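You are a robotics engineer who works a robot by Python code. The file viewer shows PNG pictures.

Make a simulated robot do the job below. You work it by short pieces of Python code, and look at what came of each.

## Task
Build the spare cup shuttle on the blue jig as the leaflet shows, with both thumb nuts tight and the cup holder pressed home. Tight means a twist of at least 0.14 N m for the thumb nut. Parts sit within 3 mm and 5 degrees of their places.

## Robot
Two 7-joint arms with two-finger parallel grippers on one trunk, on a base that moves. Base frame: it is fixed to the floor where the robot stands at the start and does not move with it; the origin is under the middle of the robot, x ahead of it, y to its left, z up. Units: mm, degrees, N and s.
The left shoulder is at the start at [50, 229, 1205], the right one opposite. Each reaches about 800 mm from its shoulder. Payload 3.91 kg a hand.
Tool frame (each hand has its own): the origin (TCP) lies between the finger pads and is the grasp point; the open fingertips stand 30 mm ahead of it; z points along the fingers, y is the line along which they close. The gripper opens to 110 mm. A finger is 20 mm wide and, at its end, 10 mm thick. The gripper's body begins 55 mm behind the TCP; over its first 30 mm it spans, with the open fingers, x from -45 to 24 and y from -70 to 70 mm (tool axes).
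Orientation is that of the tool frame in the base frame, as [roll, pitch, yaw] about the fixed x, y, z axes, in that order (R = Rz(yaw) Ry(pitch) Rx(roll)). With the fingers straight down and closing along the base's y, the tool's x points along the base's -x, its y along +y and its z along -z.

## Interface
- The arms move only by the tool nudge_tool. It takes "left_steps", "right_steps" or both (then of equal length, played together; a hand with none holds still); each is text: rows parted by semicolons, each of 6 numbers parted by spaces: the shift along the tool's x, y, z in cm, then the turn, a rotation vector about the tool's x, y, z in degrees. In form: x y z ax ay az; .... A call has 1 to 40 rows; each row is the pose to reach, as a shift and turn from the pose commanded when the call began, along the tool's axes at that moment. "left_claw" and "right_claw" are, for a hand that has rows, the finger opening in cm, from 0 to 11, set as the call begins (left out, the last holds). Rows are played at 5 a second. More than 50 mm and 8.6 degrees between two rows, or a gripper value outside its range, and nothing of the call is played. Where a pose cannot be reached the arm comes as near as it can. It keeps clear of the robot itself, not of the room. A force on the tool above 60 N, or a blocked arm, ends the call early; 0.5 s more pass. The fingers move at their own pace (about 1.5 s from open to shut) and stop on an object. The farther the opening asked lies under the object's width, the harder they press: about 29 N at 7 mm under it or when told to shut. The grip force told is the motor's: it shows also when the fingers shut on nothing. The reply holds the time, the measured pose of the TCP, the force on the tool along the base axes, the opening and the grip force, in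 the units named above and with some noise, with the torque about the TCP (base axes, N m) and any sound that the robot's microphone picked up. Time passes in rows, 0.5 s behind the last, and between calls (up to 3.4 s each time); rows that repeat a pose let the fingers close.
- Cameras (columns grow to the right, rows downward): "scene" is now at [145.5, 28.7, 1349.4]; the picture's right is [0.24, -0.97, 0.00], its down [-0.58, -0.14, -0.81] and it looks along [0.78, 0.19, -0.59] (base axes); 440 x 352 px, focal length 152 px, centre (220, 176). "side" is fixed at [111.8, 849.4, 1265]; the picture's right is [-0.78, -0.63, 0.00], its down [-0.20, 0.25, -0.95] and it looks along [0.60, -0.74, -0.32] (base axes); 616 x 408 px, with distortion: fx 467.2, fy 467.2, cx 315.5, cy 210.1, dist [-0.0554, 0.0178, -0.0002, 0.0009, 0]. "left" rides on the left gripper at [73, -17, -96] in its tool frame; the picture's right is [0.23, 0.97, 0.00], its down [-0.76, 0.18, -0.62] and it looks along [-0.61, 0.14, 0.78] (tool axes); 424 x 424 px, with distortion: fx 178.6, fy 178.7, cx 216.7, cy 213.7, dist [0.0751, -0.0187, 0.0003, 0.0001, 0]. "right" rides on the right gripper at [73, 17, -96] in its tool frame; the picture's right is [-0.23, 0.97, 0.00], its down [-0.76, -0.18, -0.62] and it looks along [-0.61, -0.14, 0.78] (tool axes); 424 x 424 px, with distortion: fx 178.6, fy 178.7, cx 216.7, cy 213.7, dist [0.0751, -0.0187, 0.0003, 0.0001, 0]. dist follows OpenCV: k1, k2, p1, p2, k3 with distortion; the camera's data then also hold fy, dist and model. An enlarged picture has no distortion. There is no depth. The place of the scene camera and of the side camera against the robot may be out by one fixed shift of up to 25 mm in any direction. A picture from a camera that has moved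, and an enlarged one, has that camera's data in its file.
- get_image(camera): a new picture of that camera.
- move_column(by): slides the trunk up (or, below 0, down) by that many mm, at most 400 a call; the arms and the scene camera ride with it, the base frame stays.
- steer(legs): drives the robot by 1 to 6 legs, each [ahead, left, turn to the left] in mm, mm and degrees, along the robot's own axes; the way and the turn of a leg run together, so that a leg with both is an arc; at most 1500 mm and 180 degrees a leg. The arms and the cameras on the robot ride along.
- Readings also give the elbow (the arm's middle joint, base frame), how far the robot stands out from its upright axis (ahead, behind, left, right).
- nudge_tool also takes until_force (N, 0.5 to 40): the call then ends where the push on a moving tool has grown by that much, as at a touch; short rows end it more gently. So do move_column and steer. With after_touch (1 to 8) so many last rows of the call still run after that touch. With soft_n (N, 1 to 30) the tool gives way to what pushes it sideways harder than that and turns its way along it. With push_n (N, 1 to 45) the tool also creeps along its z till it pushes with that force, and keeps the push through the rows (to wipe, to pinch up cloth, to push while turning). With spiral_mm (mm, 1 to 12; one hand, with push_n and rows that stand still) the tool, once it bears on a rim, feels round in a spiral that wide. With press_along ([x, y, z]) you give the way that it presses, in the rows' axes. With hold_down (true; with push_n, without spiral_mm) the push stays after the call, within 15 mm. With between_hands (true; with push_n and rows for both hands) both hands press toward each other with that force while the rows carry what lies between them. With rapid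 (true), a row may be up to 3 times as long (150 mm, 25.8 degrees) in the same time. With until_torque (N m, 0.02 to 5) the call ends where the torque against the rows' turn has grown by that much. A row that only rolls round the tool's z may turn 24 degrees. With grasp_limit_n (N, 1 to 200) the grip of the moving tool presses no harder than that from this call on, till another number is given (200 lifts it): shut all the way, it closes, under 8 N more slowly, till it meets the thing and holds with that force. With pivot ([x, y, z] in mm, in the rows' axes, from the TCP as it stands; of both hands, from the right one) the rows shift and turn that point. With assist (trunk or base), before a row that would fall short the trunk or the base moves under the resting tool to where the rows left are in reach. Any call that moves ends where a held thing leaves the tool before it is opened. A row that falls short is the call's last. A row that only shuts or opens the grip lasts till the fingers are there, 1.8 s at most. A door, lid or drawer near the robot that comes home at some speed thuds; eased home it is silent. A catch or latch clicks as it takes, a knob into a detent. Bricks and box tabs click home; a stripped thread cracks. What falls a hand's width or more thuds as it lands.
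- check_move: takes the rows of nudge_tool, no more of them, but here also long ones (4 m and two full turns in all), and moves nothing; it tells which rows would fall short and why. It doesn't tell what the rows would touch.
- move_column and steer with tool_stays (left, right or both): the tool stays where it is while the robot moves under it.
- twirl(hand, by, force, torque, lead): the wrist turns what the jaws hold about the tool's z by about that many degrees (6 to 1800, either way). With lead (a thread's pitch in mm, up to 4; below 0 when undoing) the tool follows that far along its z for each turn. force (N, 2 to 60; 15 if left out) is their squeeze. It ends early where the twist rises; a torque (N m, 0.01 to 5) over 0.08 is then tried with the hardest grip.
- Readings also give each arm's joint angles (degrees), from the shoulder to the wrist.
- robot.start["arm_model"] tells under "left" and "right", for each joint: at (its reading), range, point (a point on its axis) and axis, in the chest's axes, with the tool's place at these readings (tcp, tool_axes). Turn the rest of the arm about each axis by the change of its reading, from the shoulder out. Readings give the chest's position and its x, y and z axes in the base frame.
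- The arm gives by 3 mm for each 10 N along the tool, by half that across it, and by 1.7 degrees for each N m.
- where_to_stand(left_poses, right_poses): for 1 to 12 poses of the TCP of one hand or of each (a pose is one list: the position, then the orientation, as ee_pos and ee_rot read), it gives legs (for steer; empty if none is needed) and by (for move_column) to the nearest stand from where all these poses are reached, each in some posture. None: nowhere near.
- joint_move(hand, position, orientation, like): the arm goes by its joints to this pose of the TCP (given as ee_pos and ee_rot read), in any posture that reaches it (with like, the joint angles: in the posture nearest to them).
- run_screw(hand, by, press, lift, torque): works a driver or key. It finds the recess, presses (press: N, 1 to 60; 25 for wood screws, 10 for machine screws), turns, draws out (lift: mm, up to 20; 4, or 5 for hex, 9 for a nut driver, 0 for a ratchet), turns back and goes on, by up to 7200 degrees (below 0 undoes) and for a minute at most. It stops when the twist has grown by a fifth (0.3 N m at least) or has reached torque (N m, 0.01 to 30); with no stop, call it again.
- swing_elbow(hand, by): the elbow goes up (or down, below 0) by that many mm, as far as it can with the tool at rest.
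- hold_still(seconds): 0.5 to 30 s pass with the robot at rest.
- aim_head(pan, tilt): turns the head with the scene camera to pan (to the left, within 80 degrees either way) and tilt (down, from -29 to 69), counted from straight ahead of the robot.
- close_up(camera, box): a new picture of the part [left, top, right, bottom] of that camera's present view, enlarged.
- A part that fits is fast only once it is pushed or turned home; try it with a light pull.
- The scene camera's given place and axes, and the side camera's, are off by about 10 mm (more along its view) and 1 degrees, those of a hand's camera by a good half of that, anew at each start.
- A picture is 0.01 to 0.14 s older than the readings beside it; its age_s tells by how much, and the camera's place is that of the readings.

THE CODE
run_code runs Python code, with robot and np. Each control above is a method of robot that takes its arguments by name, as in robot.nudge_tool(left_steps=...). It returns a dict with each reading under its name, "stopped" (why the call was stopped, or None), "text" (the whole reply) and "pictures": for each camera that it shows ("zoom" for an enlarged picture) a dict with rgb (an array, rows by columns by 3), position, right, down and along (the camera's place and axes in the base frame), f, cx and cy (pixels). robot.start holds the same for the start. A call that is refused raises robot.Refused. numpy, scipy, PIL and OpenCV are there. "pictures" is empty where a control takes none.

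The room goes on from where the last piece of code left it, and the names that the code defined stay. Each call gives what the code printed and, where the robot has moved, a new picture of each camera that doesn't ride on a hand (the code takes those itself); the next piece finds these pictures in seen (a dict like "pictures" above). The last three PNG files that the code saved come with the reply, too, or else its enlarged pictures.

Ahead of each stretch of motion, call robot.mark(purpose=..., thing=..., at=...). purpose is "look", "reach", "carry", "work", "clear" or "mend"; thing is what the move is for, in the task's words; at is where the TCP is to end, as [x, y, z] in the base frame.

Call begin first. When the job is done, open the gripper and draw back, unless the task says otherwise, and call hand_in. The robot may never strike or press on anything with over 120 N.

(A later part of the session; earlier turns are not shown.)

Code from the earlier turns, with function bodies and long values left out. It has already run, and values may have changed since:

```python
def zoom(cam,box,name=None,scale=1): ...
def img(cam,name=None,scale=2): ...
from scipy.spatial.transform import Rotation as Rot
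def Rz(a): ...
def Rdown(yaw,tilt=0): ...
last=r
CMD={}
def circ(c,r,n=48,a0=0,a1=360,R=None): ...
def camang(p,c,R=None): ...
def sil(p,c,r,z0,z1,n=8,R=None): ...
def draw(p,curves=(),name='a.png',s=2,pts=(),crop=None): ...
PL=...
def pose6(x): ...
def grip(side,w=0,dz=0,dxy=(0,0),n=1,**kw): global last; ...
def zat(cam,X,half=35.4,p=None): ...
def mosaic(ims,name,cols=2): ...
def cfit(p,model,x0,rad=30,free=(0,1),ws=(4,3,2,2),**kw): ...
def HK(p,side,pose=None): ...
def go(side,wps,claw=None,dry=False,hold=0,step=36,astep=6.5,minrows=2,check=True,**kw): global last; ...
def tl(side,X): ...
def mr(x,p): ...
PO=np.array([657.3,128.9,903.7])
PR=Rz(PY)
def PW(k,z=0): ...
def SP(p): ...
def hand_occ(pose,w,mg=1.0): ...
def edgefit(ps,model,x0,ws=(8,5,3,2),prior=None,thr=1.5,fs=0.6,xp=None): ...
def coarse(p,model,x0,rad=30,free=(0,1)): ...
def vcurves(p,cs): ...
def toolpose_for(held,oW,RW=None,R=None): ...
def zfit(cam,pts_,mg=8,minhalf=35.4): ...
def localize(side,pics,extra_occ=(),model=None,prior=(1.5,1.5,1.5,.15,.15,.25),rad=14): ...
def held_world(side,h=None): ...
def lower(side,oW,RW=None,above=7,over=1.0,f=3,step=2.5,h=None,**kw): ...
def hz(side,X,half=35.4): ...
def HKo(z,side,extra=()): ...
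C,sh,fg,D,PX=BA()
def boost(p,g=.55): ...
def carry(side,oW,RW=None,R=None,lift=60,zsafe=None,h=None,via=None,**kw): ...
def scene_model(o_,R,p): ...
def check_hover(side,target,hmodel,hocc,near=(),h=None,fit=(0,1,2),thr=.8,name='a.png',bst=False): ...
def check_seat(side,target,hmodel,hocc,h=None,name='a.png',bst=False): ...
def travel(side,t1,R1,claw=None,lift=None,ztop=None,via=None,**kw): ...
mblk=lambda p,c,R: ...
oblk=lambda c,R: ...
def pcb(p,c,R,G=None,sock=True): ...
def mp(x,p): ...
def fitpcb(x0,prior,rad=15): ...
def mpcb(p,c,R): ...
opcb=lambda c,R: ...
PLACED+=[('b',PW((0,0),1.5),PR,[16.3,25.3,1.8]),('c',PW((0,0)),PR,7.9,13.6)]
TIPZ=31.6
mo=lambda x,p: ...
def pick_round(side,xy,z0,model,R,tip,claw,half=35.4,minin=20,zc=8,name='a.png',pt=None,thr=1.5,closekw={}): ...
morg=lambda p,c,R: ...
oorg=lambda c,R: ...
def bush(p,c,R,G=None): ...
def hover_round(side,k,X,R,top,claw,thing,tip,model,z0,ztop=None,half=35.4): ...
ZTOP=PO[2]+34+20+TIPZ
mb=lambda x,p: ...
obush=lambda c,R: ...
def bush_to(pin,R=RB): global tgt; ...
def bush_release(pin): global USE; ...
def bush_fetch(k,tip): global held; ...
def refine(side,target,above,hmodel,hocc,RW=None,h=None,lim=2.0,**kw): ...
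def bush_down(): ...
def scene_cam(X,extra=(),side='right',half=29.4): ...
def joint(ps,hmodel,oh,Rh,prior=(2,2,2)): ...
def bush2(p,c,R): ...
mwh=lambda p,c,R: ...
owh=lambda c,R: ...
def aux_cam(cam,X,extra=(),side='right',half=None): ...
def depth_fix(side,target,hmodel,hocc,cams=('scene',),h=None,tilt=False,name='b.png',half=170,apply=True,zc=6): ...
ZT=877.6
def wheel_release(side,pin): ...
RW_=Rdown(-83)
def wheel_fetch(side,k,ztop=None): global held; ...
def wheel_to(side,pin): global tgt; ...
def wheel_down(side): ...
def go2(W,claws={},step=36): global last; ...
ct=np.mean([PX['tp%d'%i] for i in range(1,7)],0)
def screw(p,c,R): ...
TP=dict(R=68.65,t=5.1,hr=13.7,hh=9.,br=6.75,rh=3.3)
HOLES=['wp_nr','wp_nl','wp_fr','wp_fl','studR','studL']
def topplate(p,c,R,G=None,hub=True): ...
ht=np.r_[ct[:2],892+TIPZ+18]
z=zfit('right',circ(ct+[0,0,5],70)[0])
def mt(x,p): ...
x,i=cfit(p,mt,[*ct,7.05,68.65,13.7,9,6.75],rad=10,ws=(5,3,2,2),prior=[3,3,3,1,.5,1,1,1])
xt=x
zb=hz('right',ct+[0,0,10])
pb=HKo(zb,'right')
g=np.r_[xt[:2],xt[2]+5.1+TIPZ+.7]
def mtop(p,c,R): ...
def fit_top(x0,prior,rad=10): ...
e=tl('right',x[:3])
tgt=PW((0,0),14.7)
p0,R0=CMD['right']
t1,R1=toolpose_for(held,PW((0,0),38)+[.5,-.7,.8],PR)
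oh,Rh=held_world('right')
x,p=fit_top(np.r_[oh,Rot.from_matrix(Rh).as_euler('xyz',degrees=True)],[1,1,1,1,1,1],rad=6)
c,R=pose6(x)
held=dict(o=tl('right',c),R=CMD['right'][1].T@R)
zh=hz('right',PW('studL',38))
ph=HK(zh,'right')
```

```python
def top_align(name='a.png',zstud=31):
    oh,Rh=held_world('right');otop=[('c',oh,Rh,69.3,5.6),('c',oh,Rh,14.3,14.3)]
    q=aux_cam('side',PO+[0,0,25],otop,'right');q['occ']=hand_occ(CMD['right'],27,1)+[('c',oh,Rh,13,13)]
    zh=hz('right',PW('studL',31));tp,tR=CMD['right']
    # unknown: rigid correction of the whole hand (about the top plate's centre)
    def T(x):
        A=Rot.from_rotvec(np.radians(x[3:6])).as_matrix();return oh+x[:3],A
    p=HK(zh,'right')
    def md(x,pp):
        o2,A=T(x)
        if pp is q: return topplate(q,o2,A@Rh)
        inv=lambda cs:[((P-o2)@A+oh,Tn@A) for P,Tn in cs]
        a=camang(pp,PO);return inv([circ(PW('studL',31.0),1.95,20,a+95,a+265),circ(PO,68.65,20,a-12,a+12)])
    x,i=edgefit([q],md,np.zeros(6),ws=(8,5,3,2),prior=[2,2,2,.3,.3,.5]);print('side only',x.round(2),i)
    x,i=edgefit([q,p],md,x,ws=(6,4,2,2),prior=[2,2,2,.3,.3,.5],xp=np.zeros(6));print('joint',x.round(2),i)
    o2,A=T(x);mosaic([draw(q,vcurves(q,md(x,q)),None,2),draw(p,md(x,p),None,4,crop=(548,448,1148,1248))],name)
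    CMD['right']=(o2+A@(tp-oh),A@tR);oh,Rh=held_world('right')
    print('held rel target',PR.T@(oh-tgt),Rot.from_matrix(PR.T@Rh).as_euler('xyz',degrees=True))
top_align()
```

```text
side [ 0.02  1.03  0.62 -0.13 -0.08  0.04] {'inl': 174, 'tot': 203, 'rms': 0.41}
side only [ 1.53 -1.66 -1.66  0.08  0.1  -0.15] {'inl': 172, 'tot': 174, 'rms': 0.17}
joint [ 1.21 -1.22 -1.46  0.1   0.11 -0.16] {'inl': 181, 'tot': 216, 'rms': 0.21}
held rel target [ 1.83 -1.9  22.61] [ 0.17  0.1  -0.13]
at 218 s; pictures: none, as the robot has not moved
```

View /workdir/runs/start0/a.png

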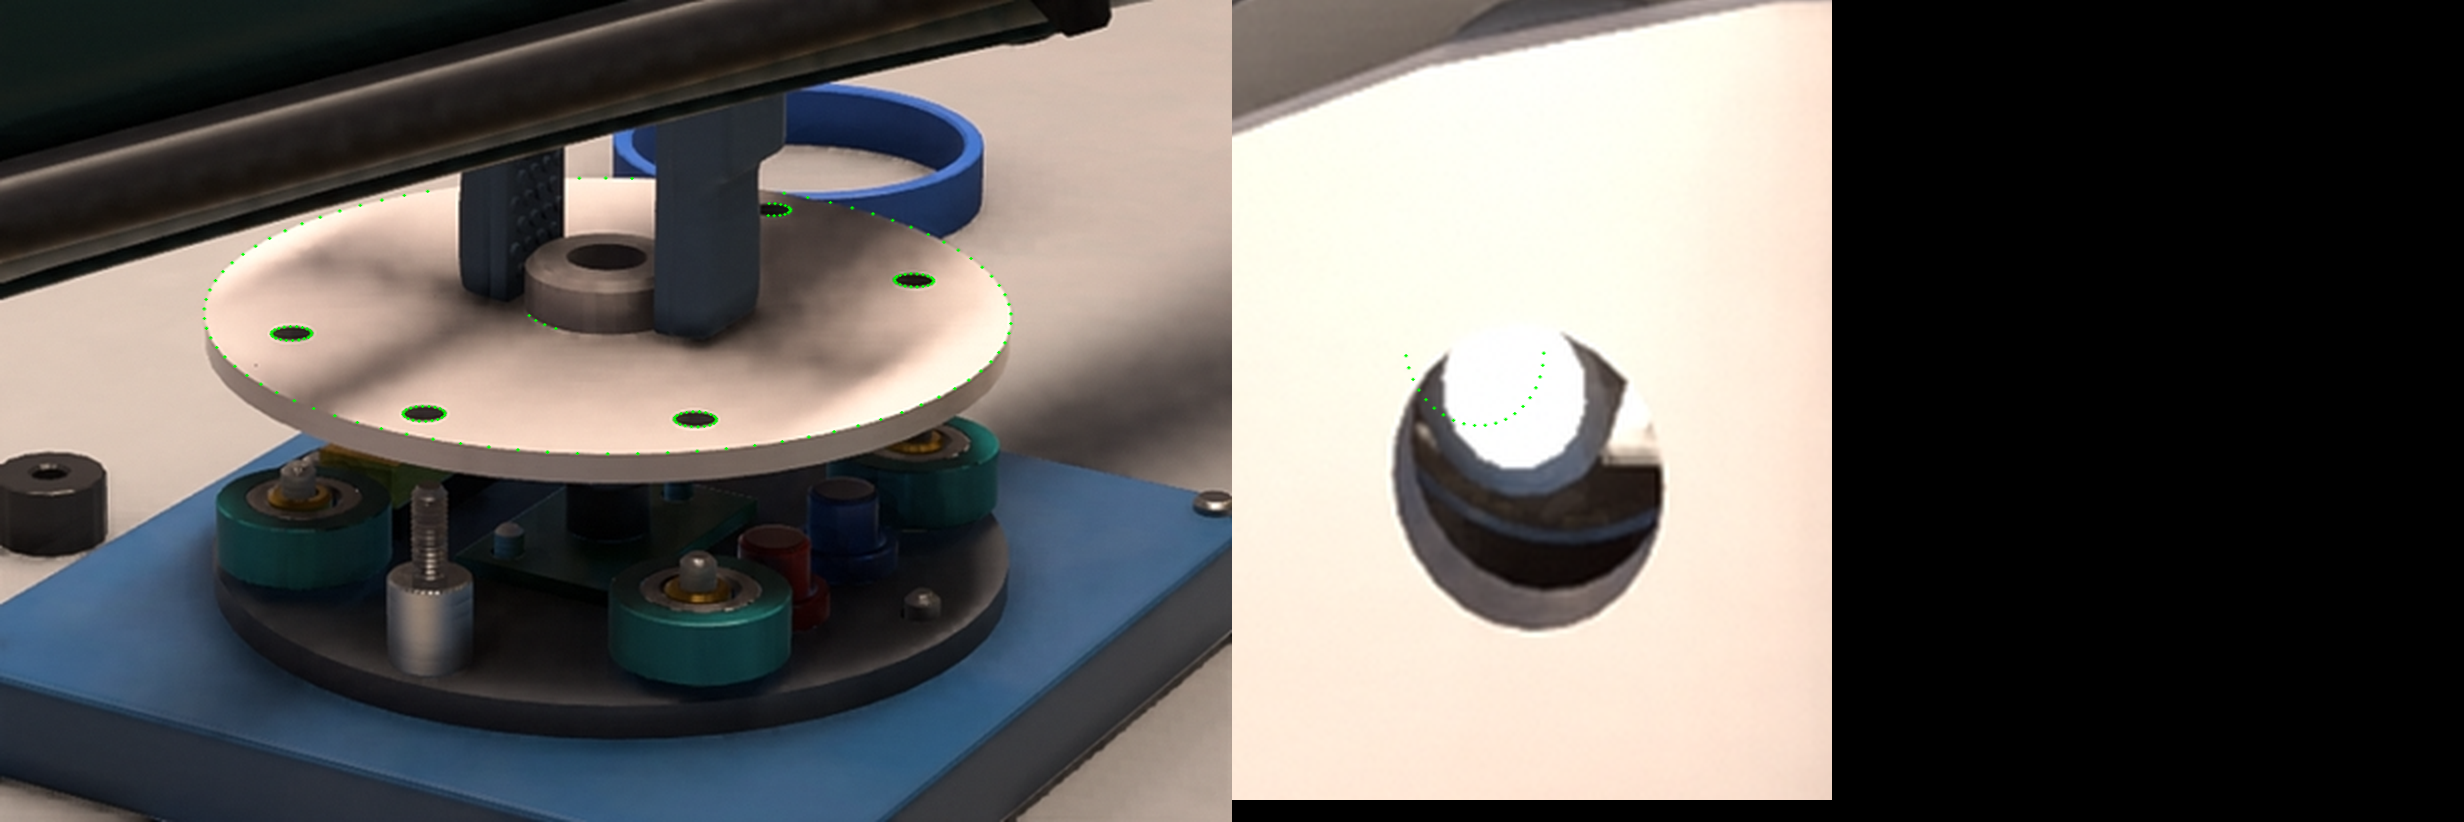

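```python
def top_align(uv0=None,name='a.png'):
    oh,Rh=held_world('right');tp,tR=CMD['right'];otop=[('c',oh,Rh,69.3,5.6),('c',oh,Rh,14.3,14.3)]
    q=aux_cam('side',PO+[0,0,25],otop,'right');q['occ']=hand_occ(CMD['right'],27,1)+[('c',oh,Rh,13,13)]
    Sx=PW('studL',31);p=HK(hz('right',Sx),'right');a=camang(p,Sx)
    ms=lambda x,p:[circ([x[0],x[1],Sx[2]],x[2],24,a+70,a+290)]
    x,i=cfit(p,ms,[*Sx[:2],2.0],rad=22,ws=(3,2,2),prior=[9,9,.2]);print('stud',x-[*Sx[:2],0],i);im=draw(p,ms(x,p),None,3,crop=(386,386,886,886))
    S1=np.r_[x[:2],Sx[2]];d=S1-p['position'];d/=np.linalg.norm(d)
    def T(y):
        A=Rot.from_rotvec(np.radians(y[:3])).as_matrix();return Sx+A@(oh-(S1+d*y[3])),A
    def md(y,pp):
        o2,A=T(y);cs=topplate(pp,o2,A@Rh);t=o2+(A@Rh)[:,2]*5.1;return [(t+(P-t)*(1+y[4]/100),Tn) for P,Tn in cs]
    y,i=edgefit(q,md,np.zeros(5),ws=(8,5,3,2,2),prior=[.3,.3,.5,2,.5]);print('fit',y.round(2),i)
    o2,A=T(y);CMD['right']=(o2+A@(tp-oh),A@tR);oh,Rh=held_world('right')
    mosaic([draw(q,vcurves(q,md(y,q)),None,1),im],name)
    print('held rel target',PR.T@(oh-tgt),Rot.from_matrix(PR.T@Rh).as_euler('xyz',degrees=True))
    for k in ('studL','studR'): print(k,(PR.T@(oh+Rh@[*PL[k],0]-PW(k)))[:2])
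top_align()
```

```text
side [ 0.16  0.89  0.54 -0.13 -0.08  0.05] {'inl': 175, 'tot': 201, 'rms': 0.44}
stud [ 0.95 -1.18  1.99] {'inl': 22, 'tot': 24, 'rms': 0.18}
fit [-0.04 -0.02 -0.09  0.58 -0.27] {'inl': 200, 'tot': 202, 'rms': 0.19}
held rel target [ 1.01 -0.53 23.22] [ 0.12  0.08 -0.22]
studL [ 1.24 -0.53]
studR [ 0.78 -0.53]
at 218 s; pictures: a.png
```

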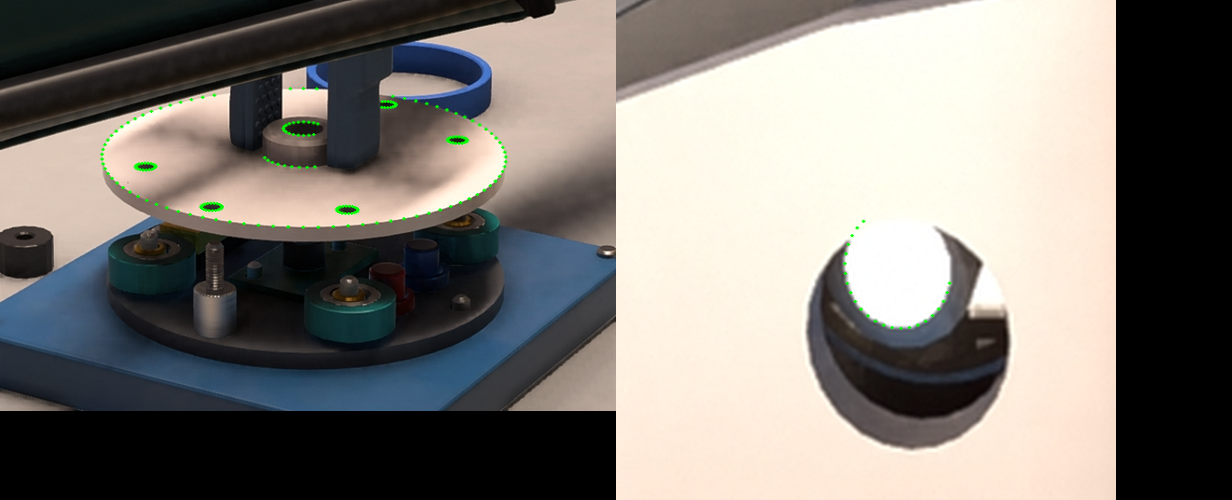

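```python
r=go('right',[toolpose_for(held,PW((0,0),35.5),PR@Rz(-.07))+(1,),toolpose_for(held,PW((0,0),32.2),PR@Rz(-.07))],step=2,until_force=3,hold=1)
top_align()
```

```text
t 219.3  | ee_pos=[656.8, 127.9, 973.7] ee_rot=[179.9, 0.2, 97.1] ft_force=[-0.5, -0.6, -0.2] wrist_torque=[0.0, 0.0, -0.04] width=27.4 gripper_force=29.0 joint angles=[82.6, 31.0, -90.5, 109.9, -97.5, 88.3, -11.0]
   reading-cmd [-0.4 -1.4  0.3]
side [ 0.19  0.59  0.3  -0.08 -0.05 -0.07] {'inl': 122, 'tot': 151, 'rms': 0.44}
stud [ 0.42 -0.59  2.02] {'inl': 24, 'tot': 24, 'rms': 0.13}
fit [ 0.06  0.1  -0.08 -0.17 -0.19] {'inl': 202, 'tot': 203, 'rms': 0.21}
held rel target [-0.72  0.06 17.39] [ 0.09  0.1  -0.12]
studL [-0.59  0.06]
studR [-0.84  0.06]
at 219 s; pictures: scene, side, a.png
```

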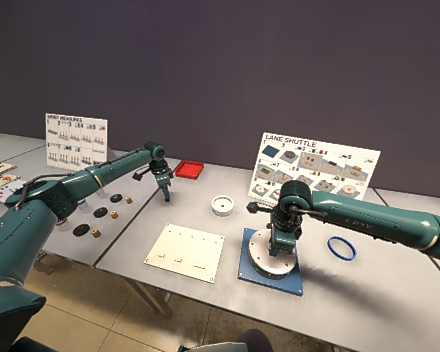

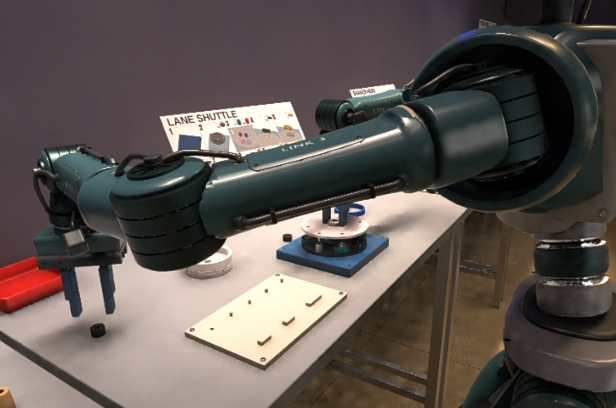

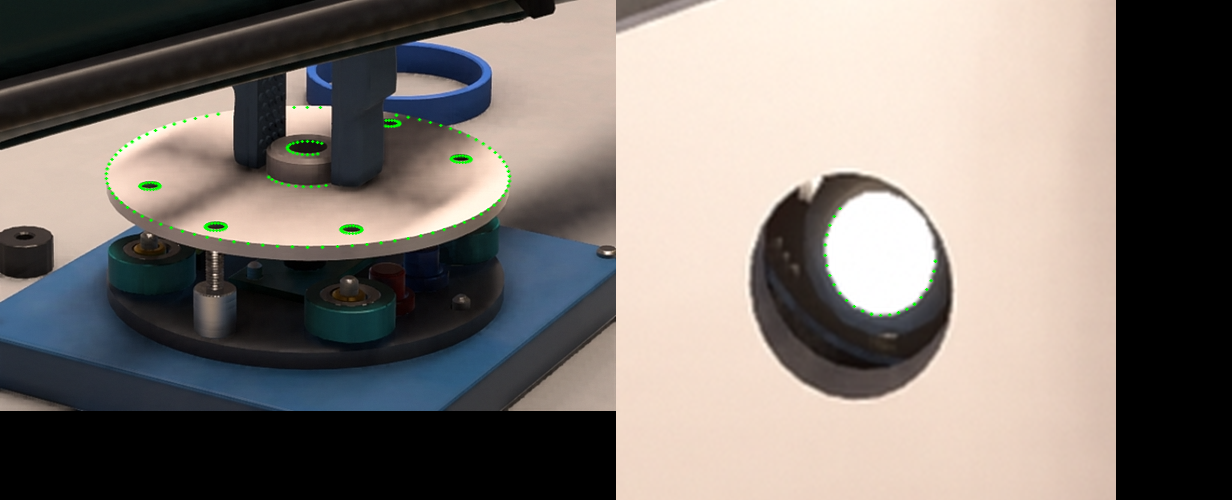

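```python
r=lower('right',tgt+PR@[-.12,0,0],PR@Rz(-.05),above=17.0,over=.7,f=7,step=2)
zs=zoom('side',[283,203,385,271],'b.png',2)
oh,Rh=held_world('right');print(oh-tgt)
z=zfit('right',circ(oh+[0,0,5],70)[0]);draw(z,[],'a.png',2);
```

```text
t 221.9  | ee_pos=[657.0, 127.8, 956.8] ee_rot=[179.9, 0.2, 97.1] ft_force=[0.3, 0.4, 1.0] wrist_torque=[-0.01, 0.01, 0.01] width=27.4 gripper_force=28.9 joint angles=[80.9, 30.9, -91.7, 109.3, -99.6, 86.7, -11.2]
   reading-cmd [-0.1 -1.4  2.1]
[-0.17 -0.51  0.07]
at 222 s; pictures: scene, side, b.png, a.png
```

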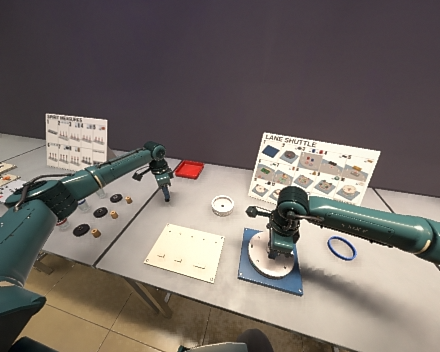

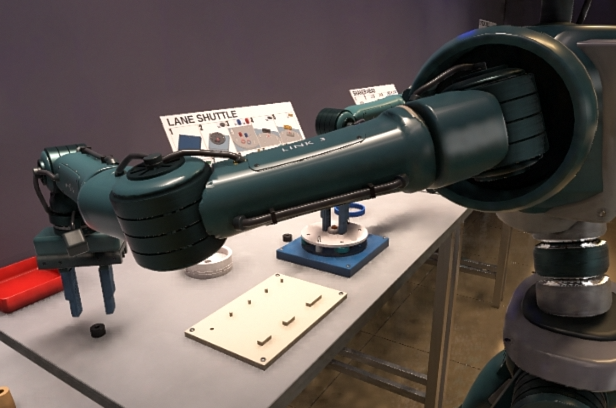

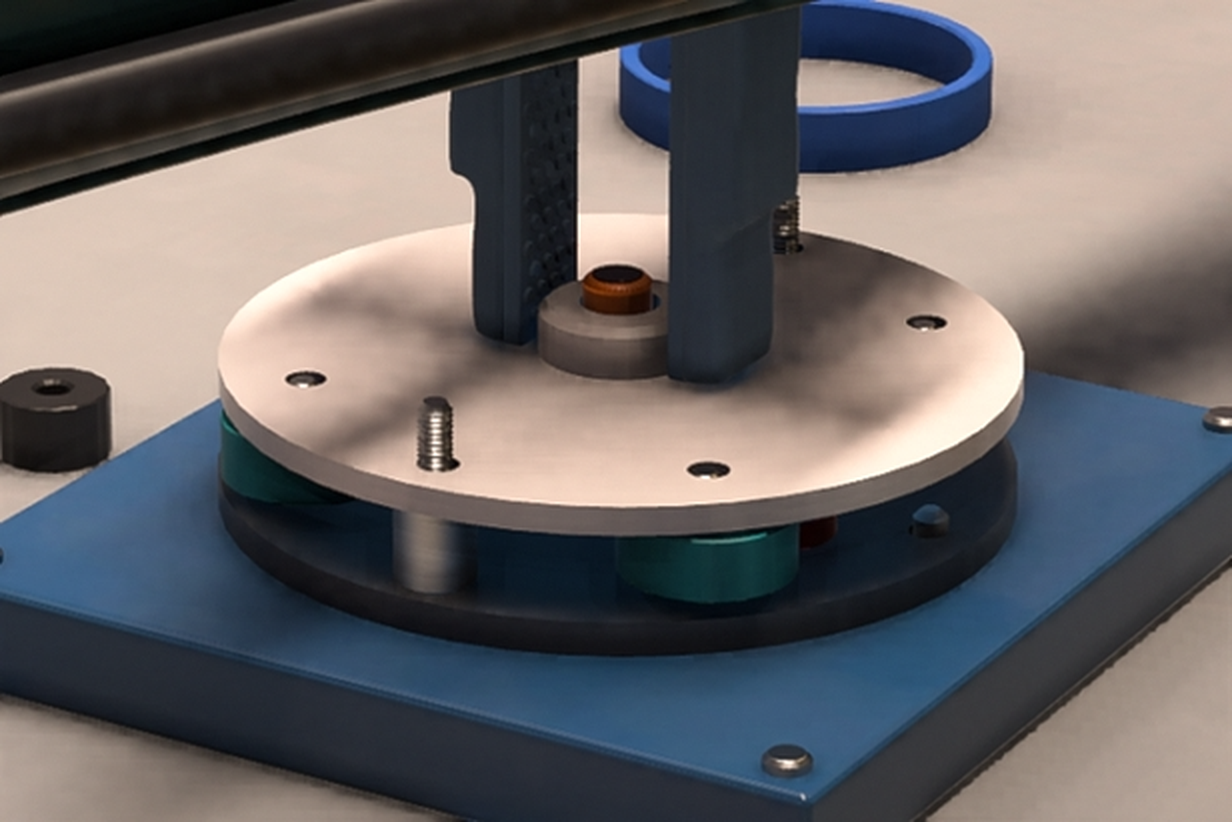

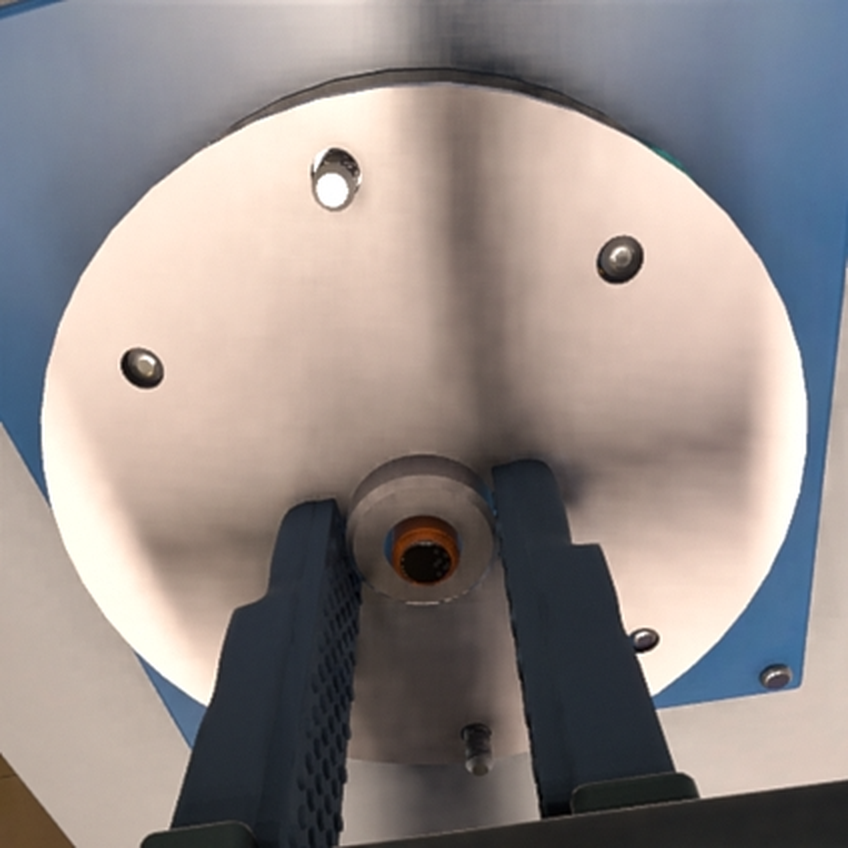

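```python
img('scene','a.png');img('side','b.png');zoom('side',[283,203,385,271],'c.png',1)
print(last['text'])
```

```text
time: 221.9
left_ee_pos: [753.7, 594.7, 944.5]
left_ee_rot: [179.7, -0.1, 140.0]
left_ft_force: [-0.1, 0.6, 0.1]
left_wrist_torque: [0.0, -0.01, 0.0]
left_width: 36.6
left_gripper_force: 0.2
left_joint angles: [71.6, 47.5, -72.6, 67.8, 77.0, -88.7, -28.7]
left_elbow: [459.8, 635.4, 1147.5]
right_ee_pos: [657.0, 127.8, 956.8]
right_ee_rot: [179.9, 0.2, 97.1]
right_ft_force: [0.3, 0.4, 1.0]
right_wrist_torque: [-0.01, 0.01, 0.01]
right_width: 27.4
right_gripper_force: 28.9
right_joint angles: [80.9, 30.9, -91.7, 109.3, -99.6, 86.7, -11.2]
right_elbow: [615.9, -166.9, 1168.3]
right joints allow a turn about the tool's z of: [190.0, -160.0]
trunk travel left (down, up): [-431.0, 72.0]
robot x, y, heading: [248.2, 159.1, 7.1]
stands out: [612.0, 295.0, 510.0, 427.0]
chest position: [249.2, 159.0, 1212.5]
chest axes: [[0.9923, 0.124, 0.0001], [-0.124, 0.9923, 0.0], [-0.0001, 0.0, 1.0]]
head pan, tilt: [13.9, 36.3]
at 222 s; pictures: a.png, b.png, c.png
```

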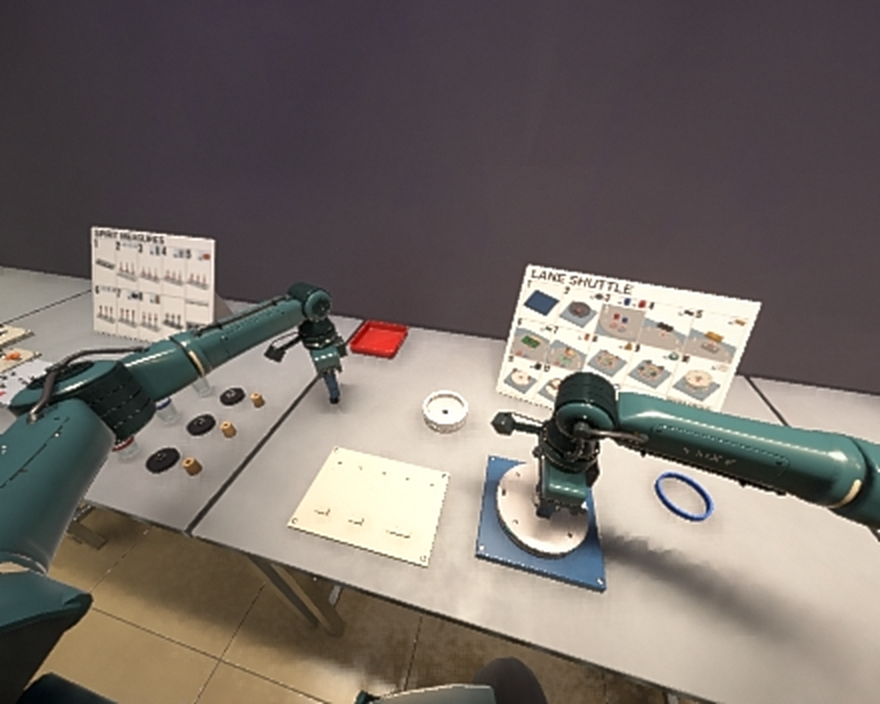

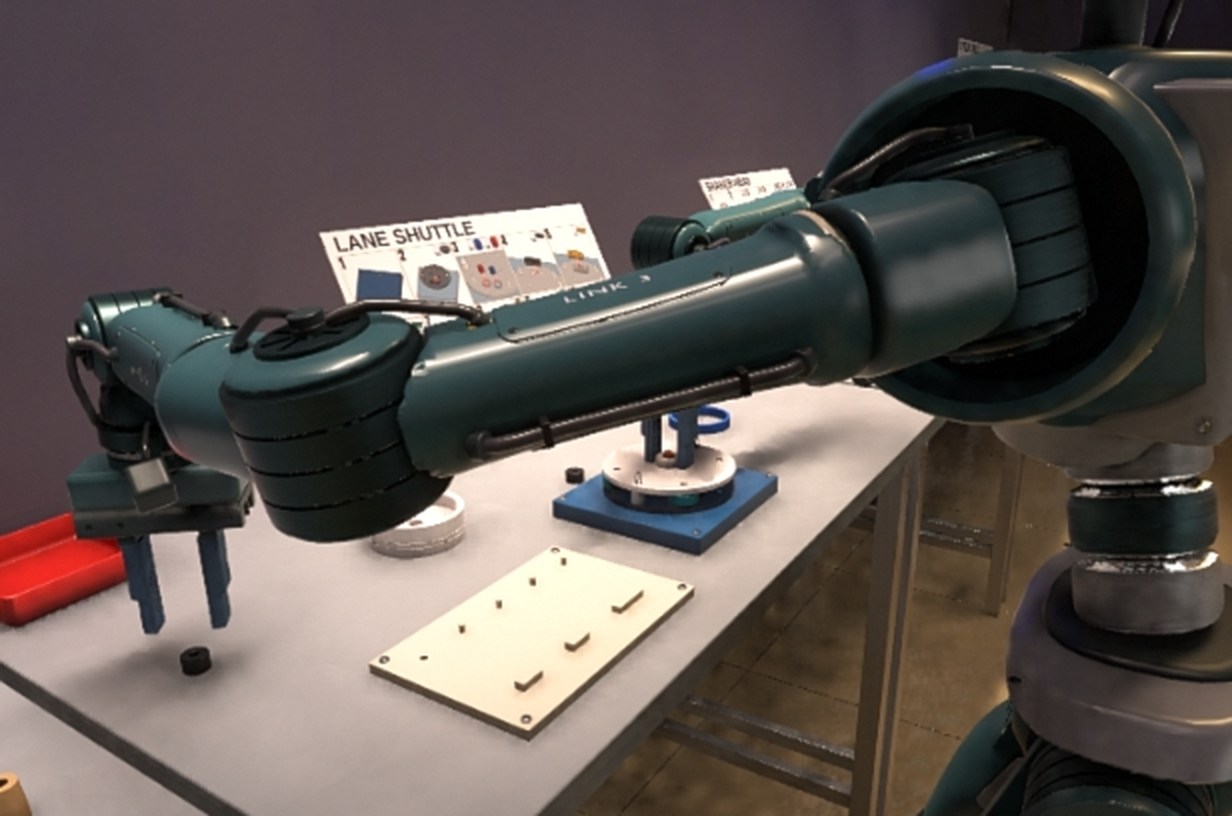

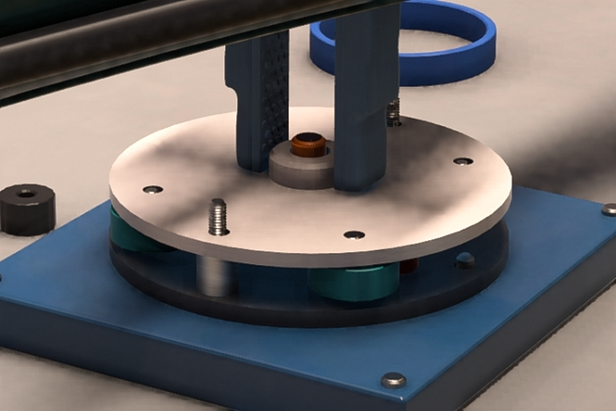

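```python
z1=hz('left',[752.8,594.7,884]);z2=hz('right',PW('studL',26));z3=zat('side',PW('studL',26),34)
z4=zat('side',[752.8,594.7,884],34)
def up(z,s=2): return draw(z,(),None,s)
mosaic([up(z1),up(z2)],'a.png');mosaic([up(z3)[208:608,416:816].repeat(2,0).repeat(2,1),up(z4)[208:608,416:816].repeat(2,0).repeat(2,1)],'b.png')
```

```text
at 222 s; pictures: a.png, b.png
```

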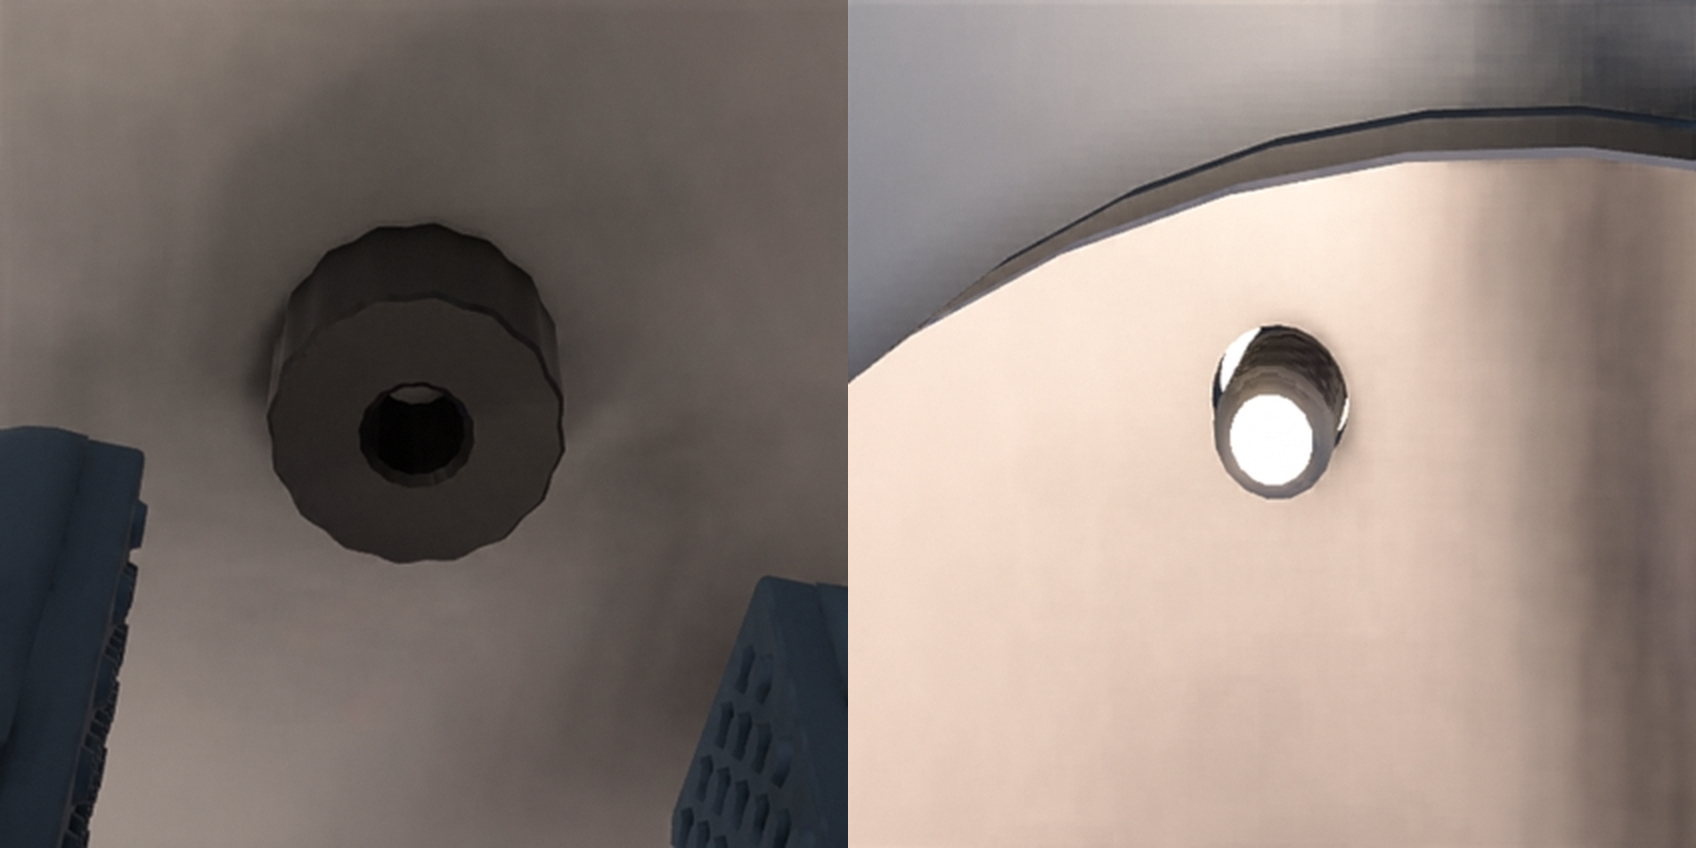

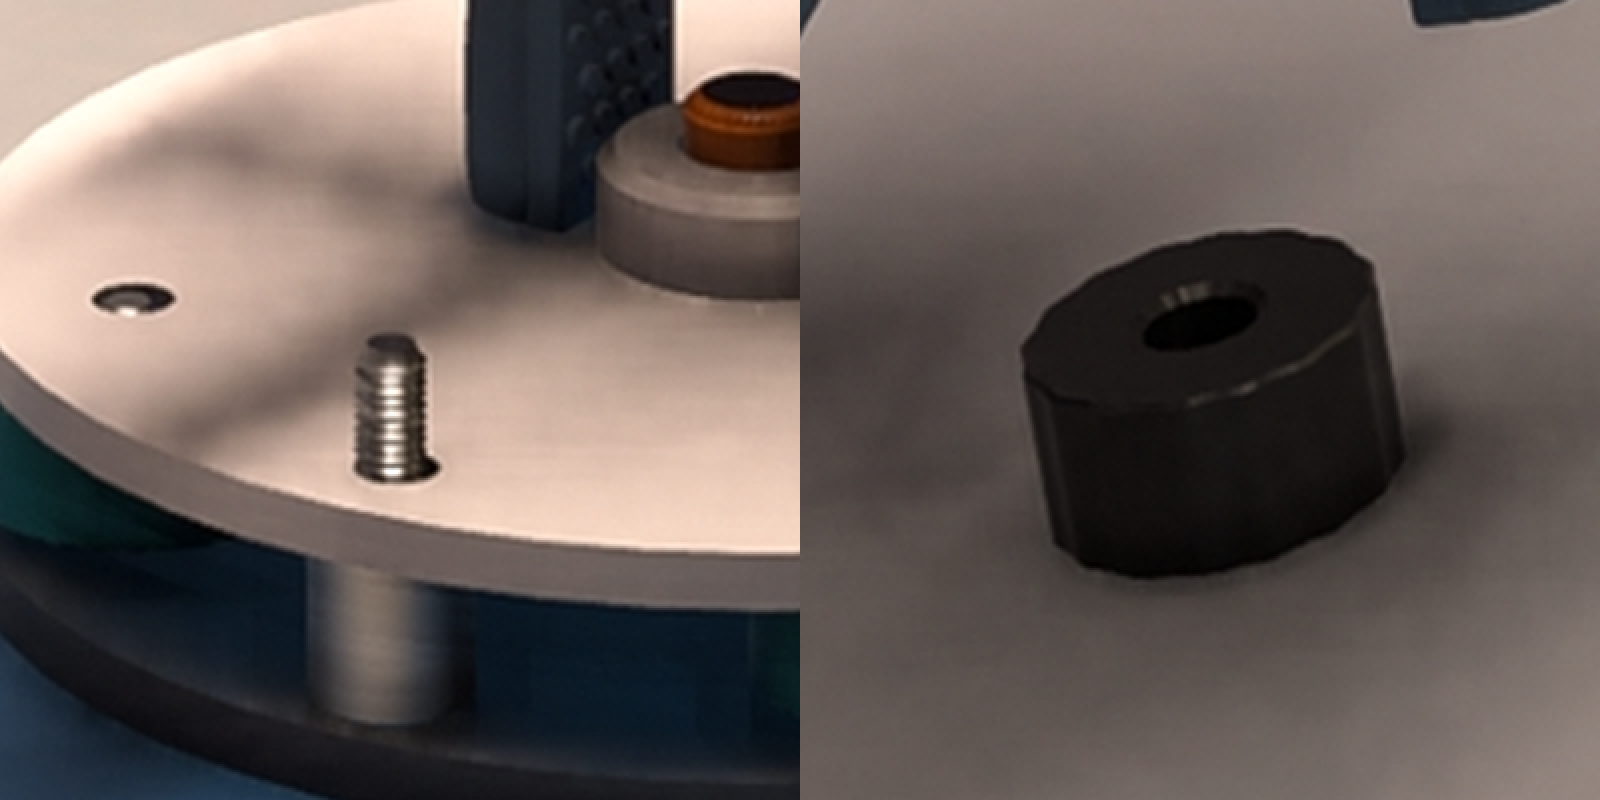

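```python
NU=dict(R=9.85,h=12,rc=3.85)
def nutm(p,c,R,G=None,bottom=True):
    G=G or NU;a=camang(p,c,R)
    cs=sil(p,c,G['R'],1,G['h']-1,8,R)+[circ(c+R[:,2]*(G['h']-.2),G['R']-.1,24,a+100,a+260,R),circ(c+R[:,2]*G['h'],G['rc'],20,R=R)]
    if bottom: cs.append(circ(c+R[:,2]*.2,G['R']-.1,18,a-65,a+65,R))
    return cs
p=HKo(z1,'left');q=SP(z4);q['occ']=[]
def md(x,pp):
    c=np.array([x[0],x[1],ZT]) if pp is p else np.array([x[5],x[6],ZT])
    return nutm(pp,c,np.eye(3),dict(R=x[2],h=x[3],rc=x[4]))
xa=coarse(p,lambda x,pp:nutm(pp,np.array([x[0],x[1],ZT]),np.eye(3)),[752.8,594.7],24);xb=coarse(q,lambda x,pp:nutm(pp,np.array([x[0],x[1],ZT]),np.eye(3)),[752.8,594.7],24)
x,i=edgefit([p,q],md,[*xa,9.85,12,3.85,*xb],ws=(8,5,3,2,2),thr=.8);print(x,i)
mosaic([draw(p,md(x,p),None,2),draw(q,md(x,q),None,2,crop=(300,100,950,750))],'a.png')
# jig model with the top plate on
ZTP=14.7
def scene_model(o_,R,p):
    c=o_+R[:,2]*ZTP;t=c+R[:,2]*TP['t'];a=camang(p,c,R)
    cs=topplate(p,c,R)
    for k in STUDS:
        cs.append(circ(o_+R@[*PL[k],31],2.0,12,R=R))
    return cs
STUDS=['studL','studR']
PLACED_OLD=PLACED;PLACED=[('c',PO+[0,0,19.8],PR,13.5,8.5),('c',PO+[0,0,19.8],PR,6.3,13.3),('c',PW('studL',19.8),PR,3,10),('c',PW('studR',19.8),PR,3,10)]
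c0=CMD['right'];pa,=localize('right',[zfit('right',circ(PO+[0,0,20],70)[0])])
mosaic([draw(pa,vcurves(pa,scene_model(PO,PR,pa)),None,2)],'b.png',1);print(CMD['right'][0],c0[0])
```

```text
[750.76 595.21  10.42  12.87   4.04 753.95 592.94] {'inl': 139, 'tot': 156, 'rms': 0.37}
localize: shift [ 0.11  0.45 -0.06] rot [ 0.02 -0.   -0.  ] {'inl': 180, 'tot': 195, 'rms': 0.33}
[657.34 129.24 955.89] [657.22 128.78 955.95]
at 222 s; pictures: a.png, b.png
```

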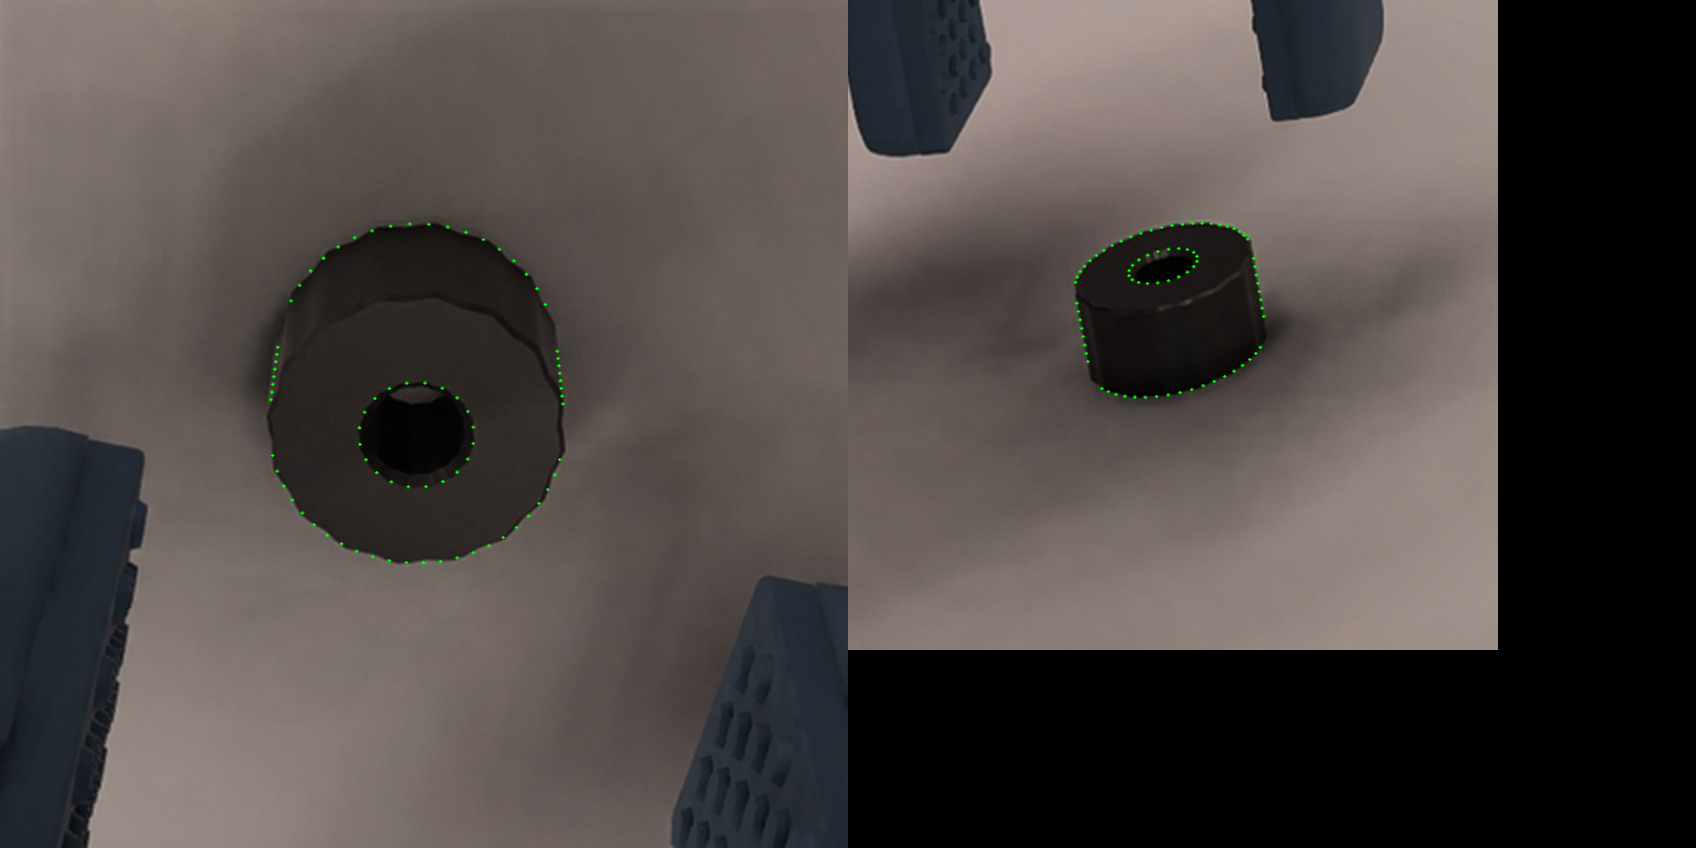

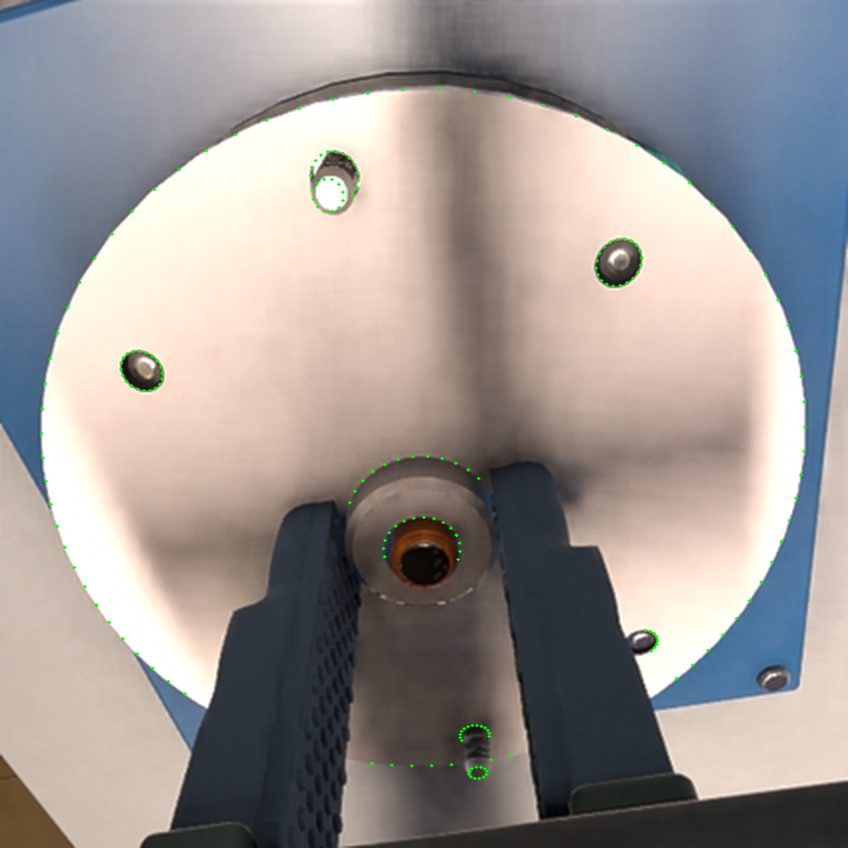

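```python
NU=dict(R=10.4,h=12.9,rc=4.04)
robot.mark(purpose='clear',thing='top plate',at=[657,129,988])
grip('right',35.5)
RN=Rdown(-83)
xn2,p=hover_round('right','nut2',np.array([778.5,140.5,891]),RN,ZT+NU['h'],None,'thumb nut',3.5,nutm,ZT)
mosaic([draw(p,nutm(p,np.r_[xn2,ZT],np.eye(3)),None,1),draw(img('right'),(),None,1)],'a.png')
```

```text
t 222.5  | ee_pos=[658.0, 128.0, 956.0] ee_rot=[179.9, 0.2, 97.1] ft_force=[0.8, -0.4, 1.4] wrist_torque=[0.0, 0.0, -0.03] width=35.3 gripper_force=0.1 joint angles=[80.8, 30.8, -91.7, 109.0, -99.6, 86.7, -11.4]
t 224.3  | ee_pos=[779.2, 141.7, 935.6] ee_rot=[179.9, 0.3, 97.1] ft_force=[-0.1, 0.1, -0.3] wrist_torque=[0.02, 0.0, 0.01] width=35.3 gripper_force=0.0 joint angles=[81.1, 21.1, -91.8, 77.3, -97.1, 83.5, -33.3]
   reading-cmd [0.5 0.6 0.7]
hover fit [779.05 139.49] [ 0.55 -1.01] {'inl': 50, 'tot': 78, 'rms': 0.49}
at 224 s; pictures: scene, side, a.png
```

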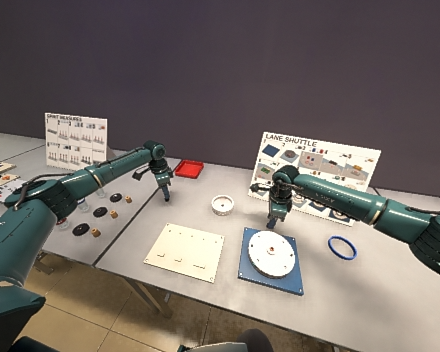

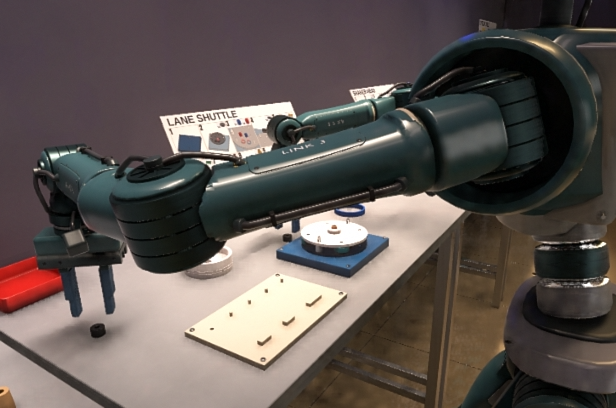

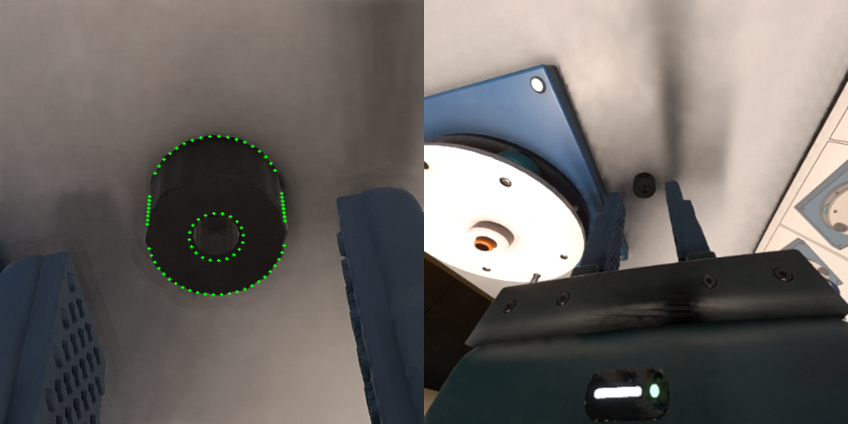

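```python
p=HKo(hz('right',[*xn2,884]),'right');md=lambda x,p:nutm(p,np.array([x[0],x[1],ZT]),np.eye(3))
x,i=cfit(p,md,xn2,rad=10,thr=.8);print(x,i);xn2=x
mosaic([draw(boost(p),(),None,2),draw(boost(HKo(z1,'left')),(),None,2)],'a.png')
print('jig edge clearance',(PR.T@(np.r_[xn2,0]-PO))[0]-85.5-35.3/2-10)
```

```text
[779.05 139.5 ] {'inl': 57, 'tot': 78, 'rms': 0.45}
jig edge clearance 8.984744110296582
at 224 s; pictures: a.png
```

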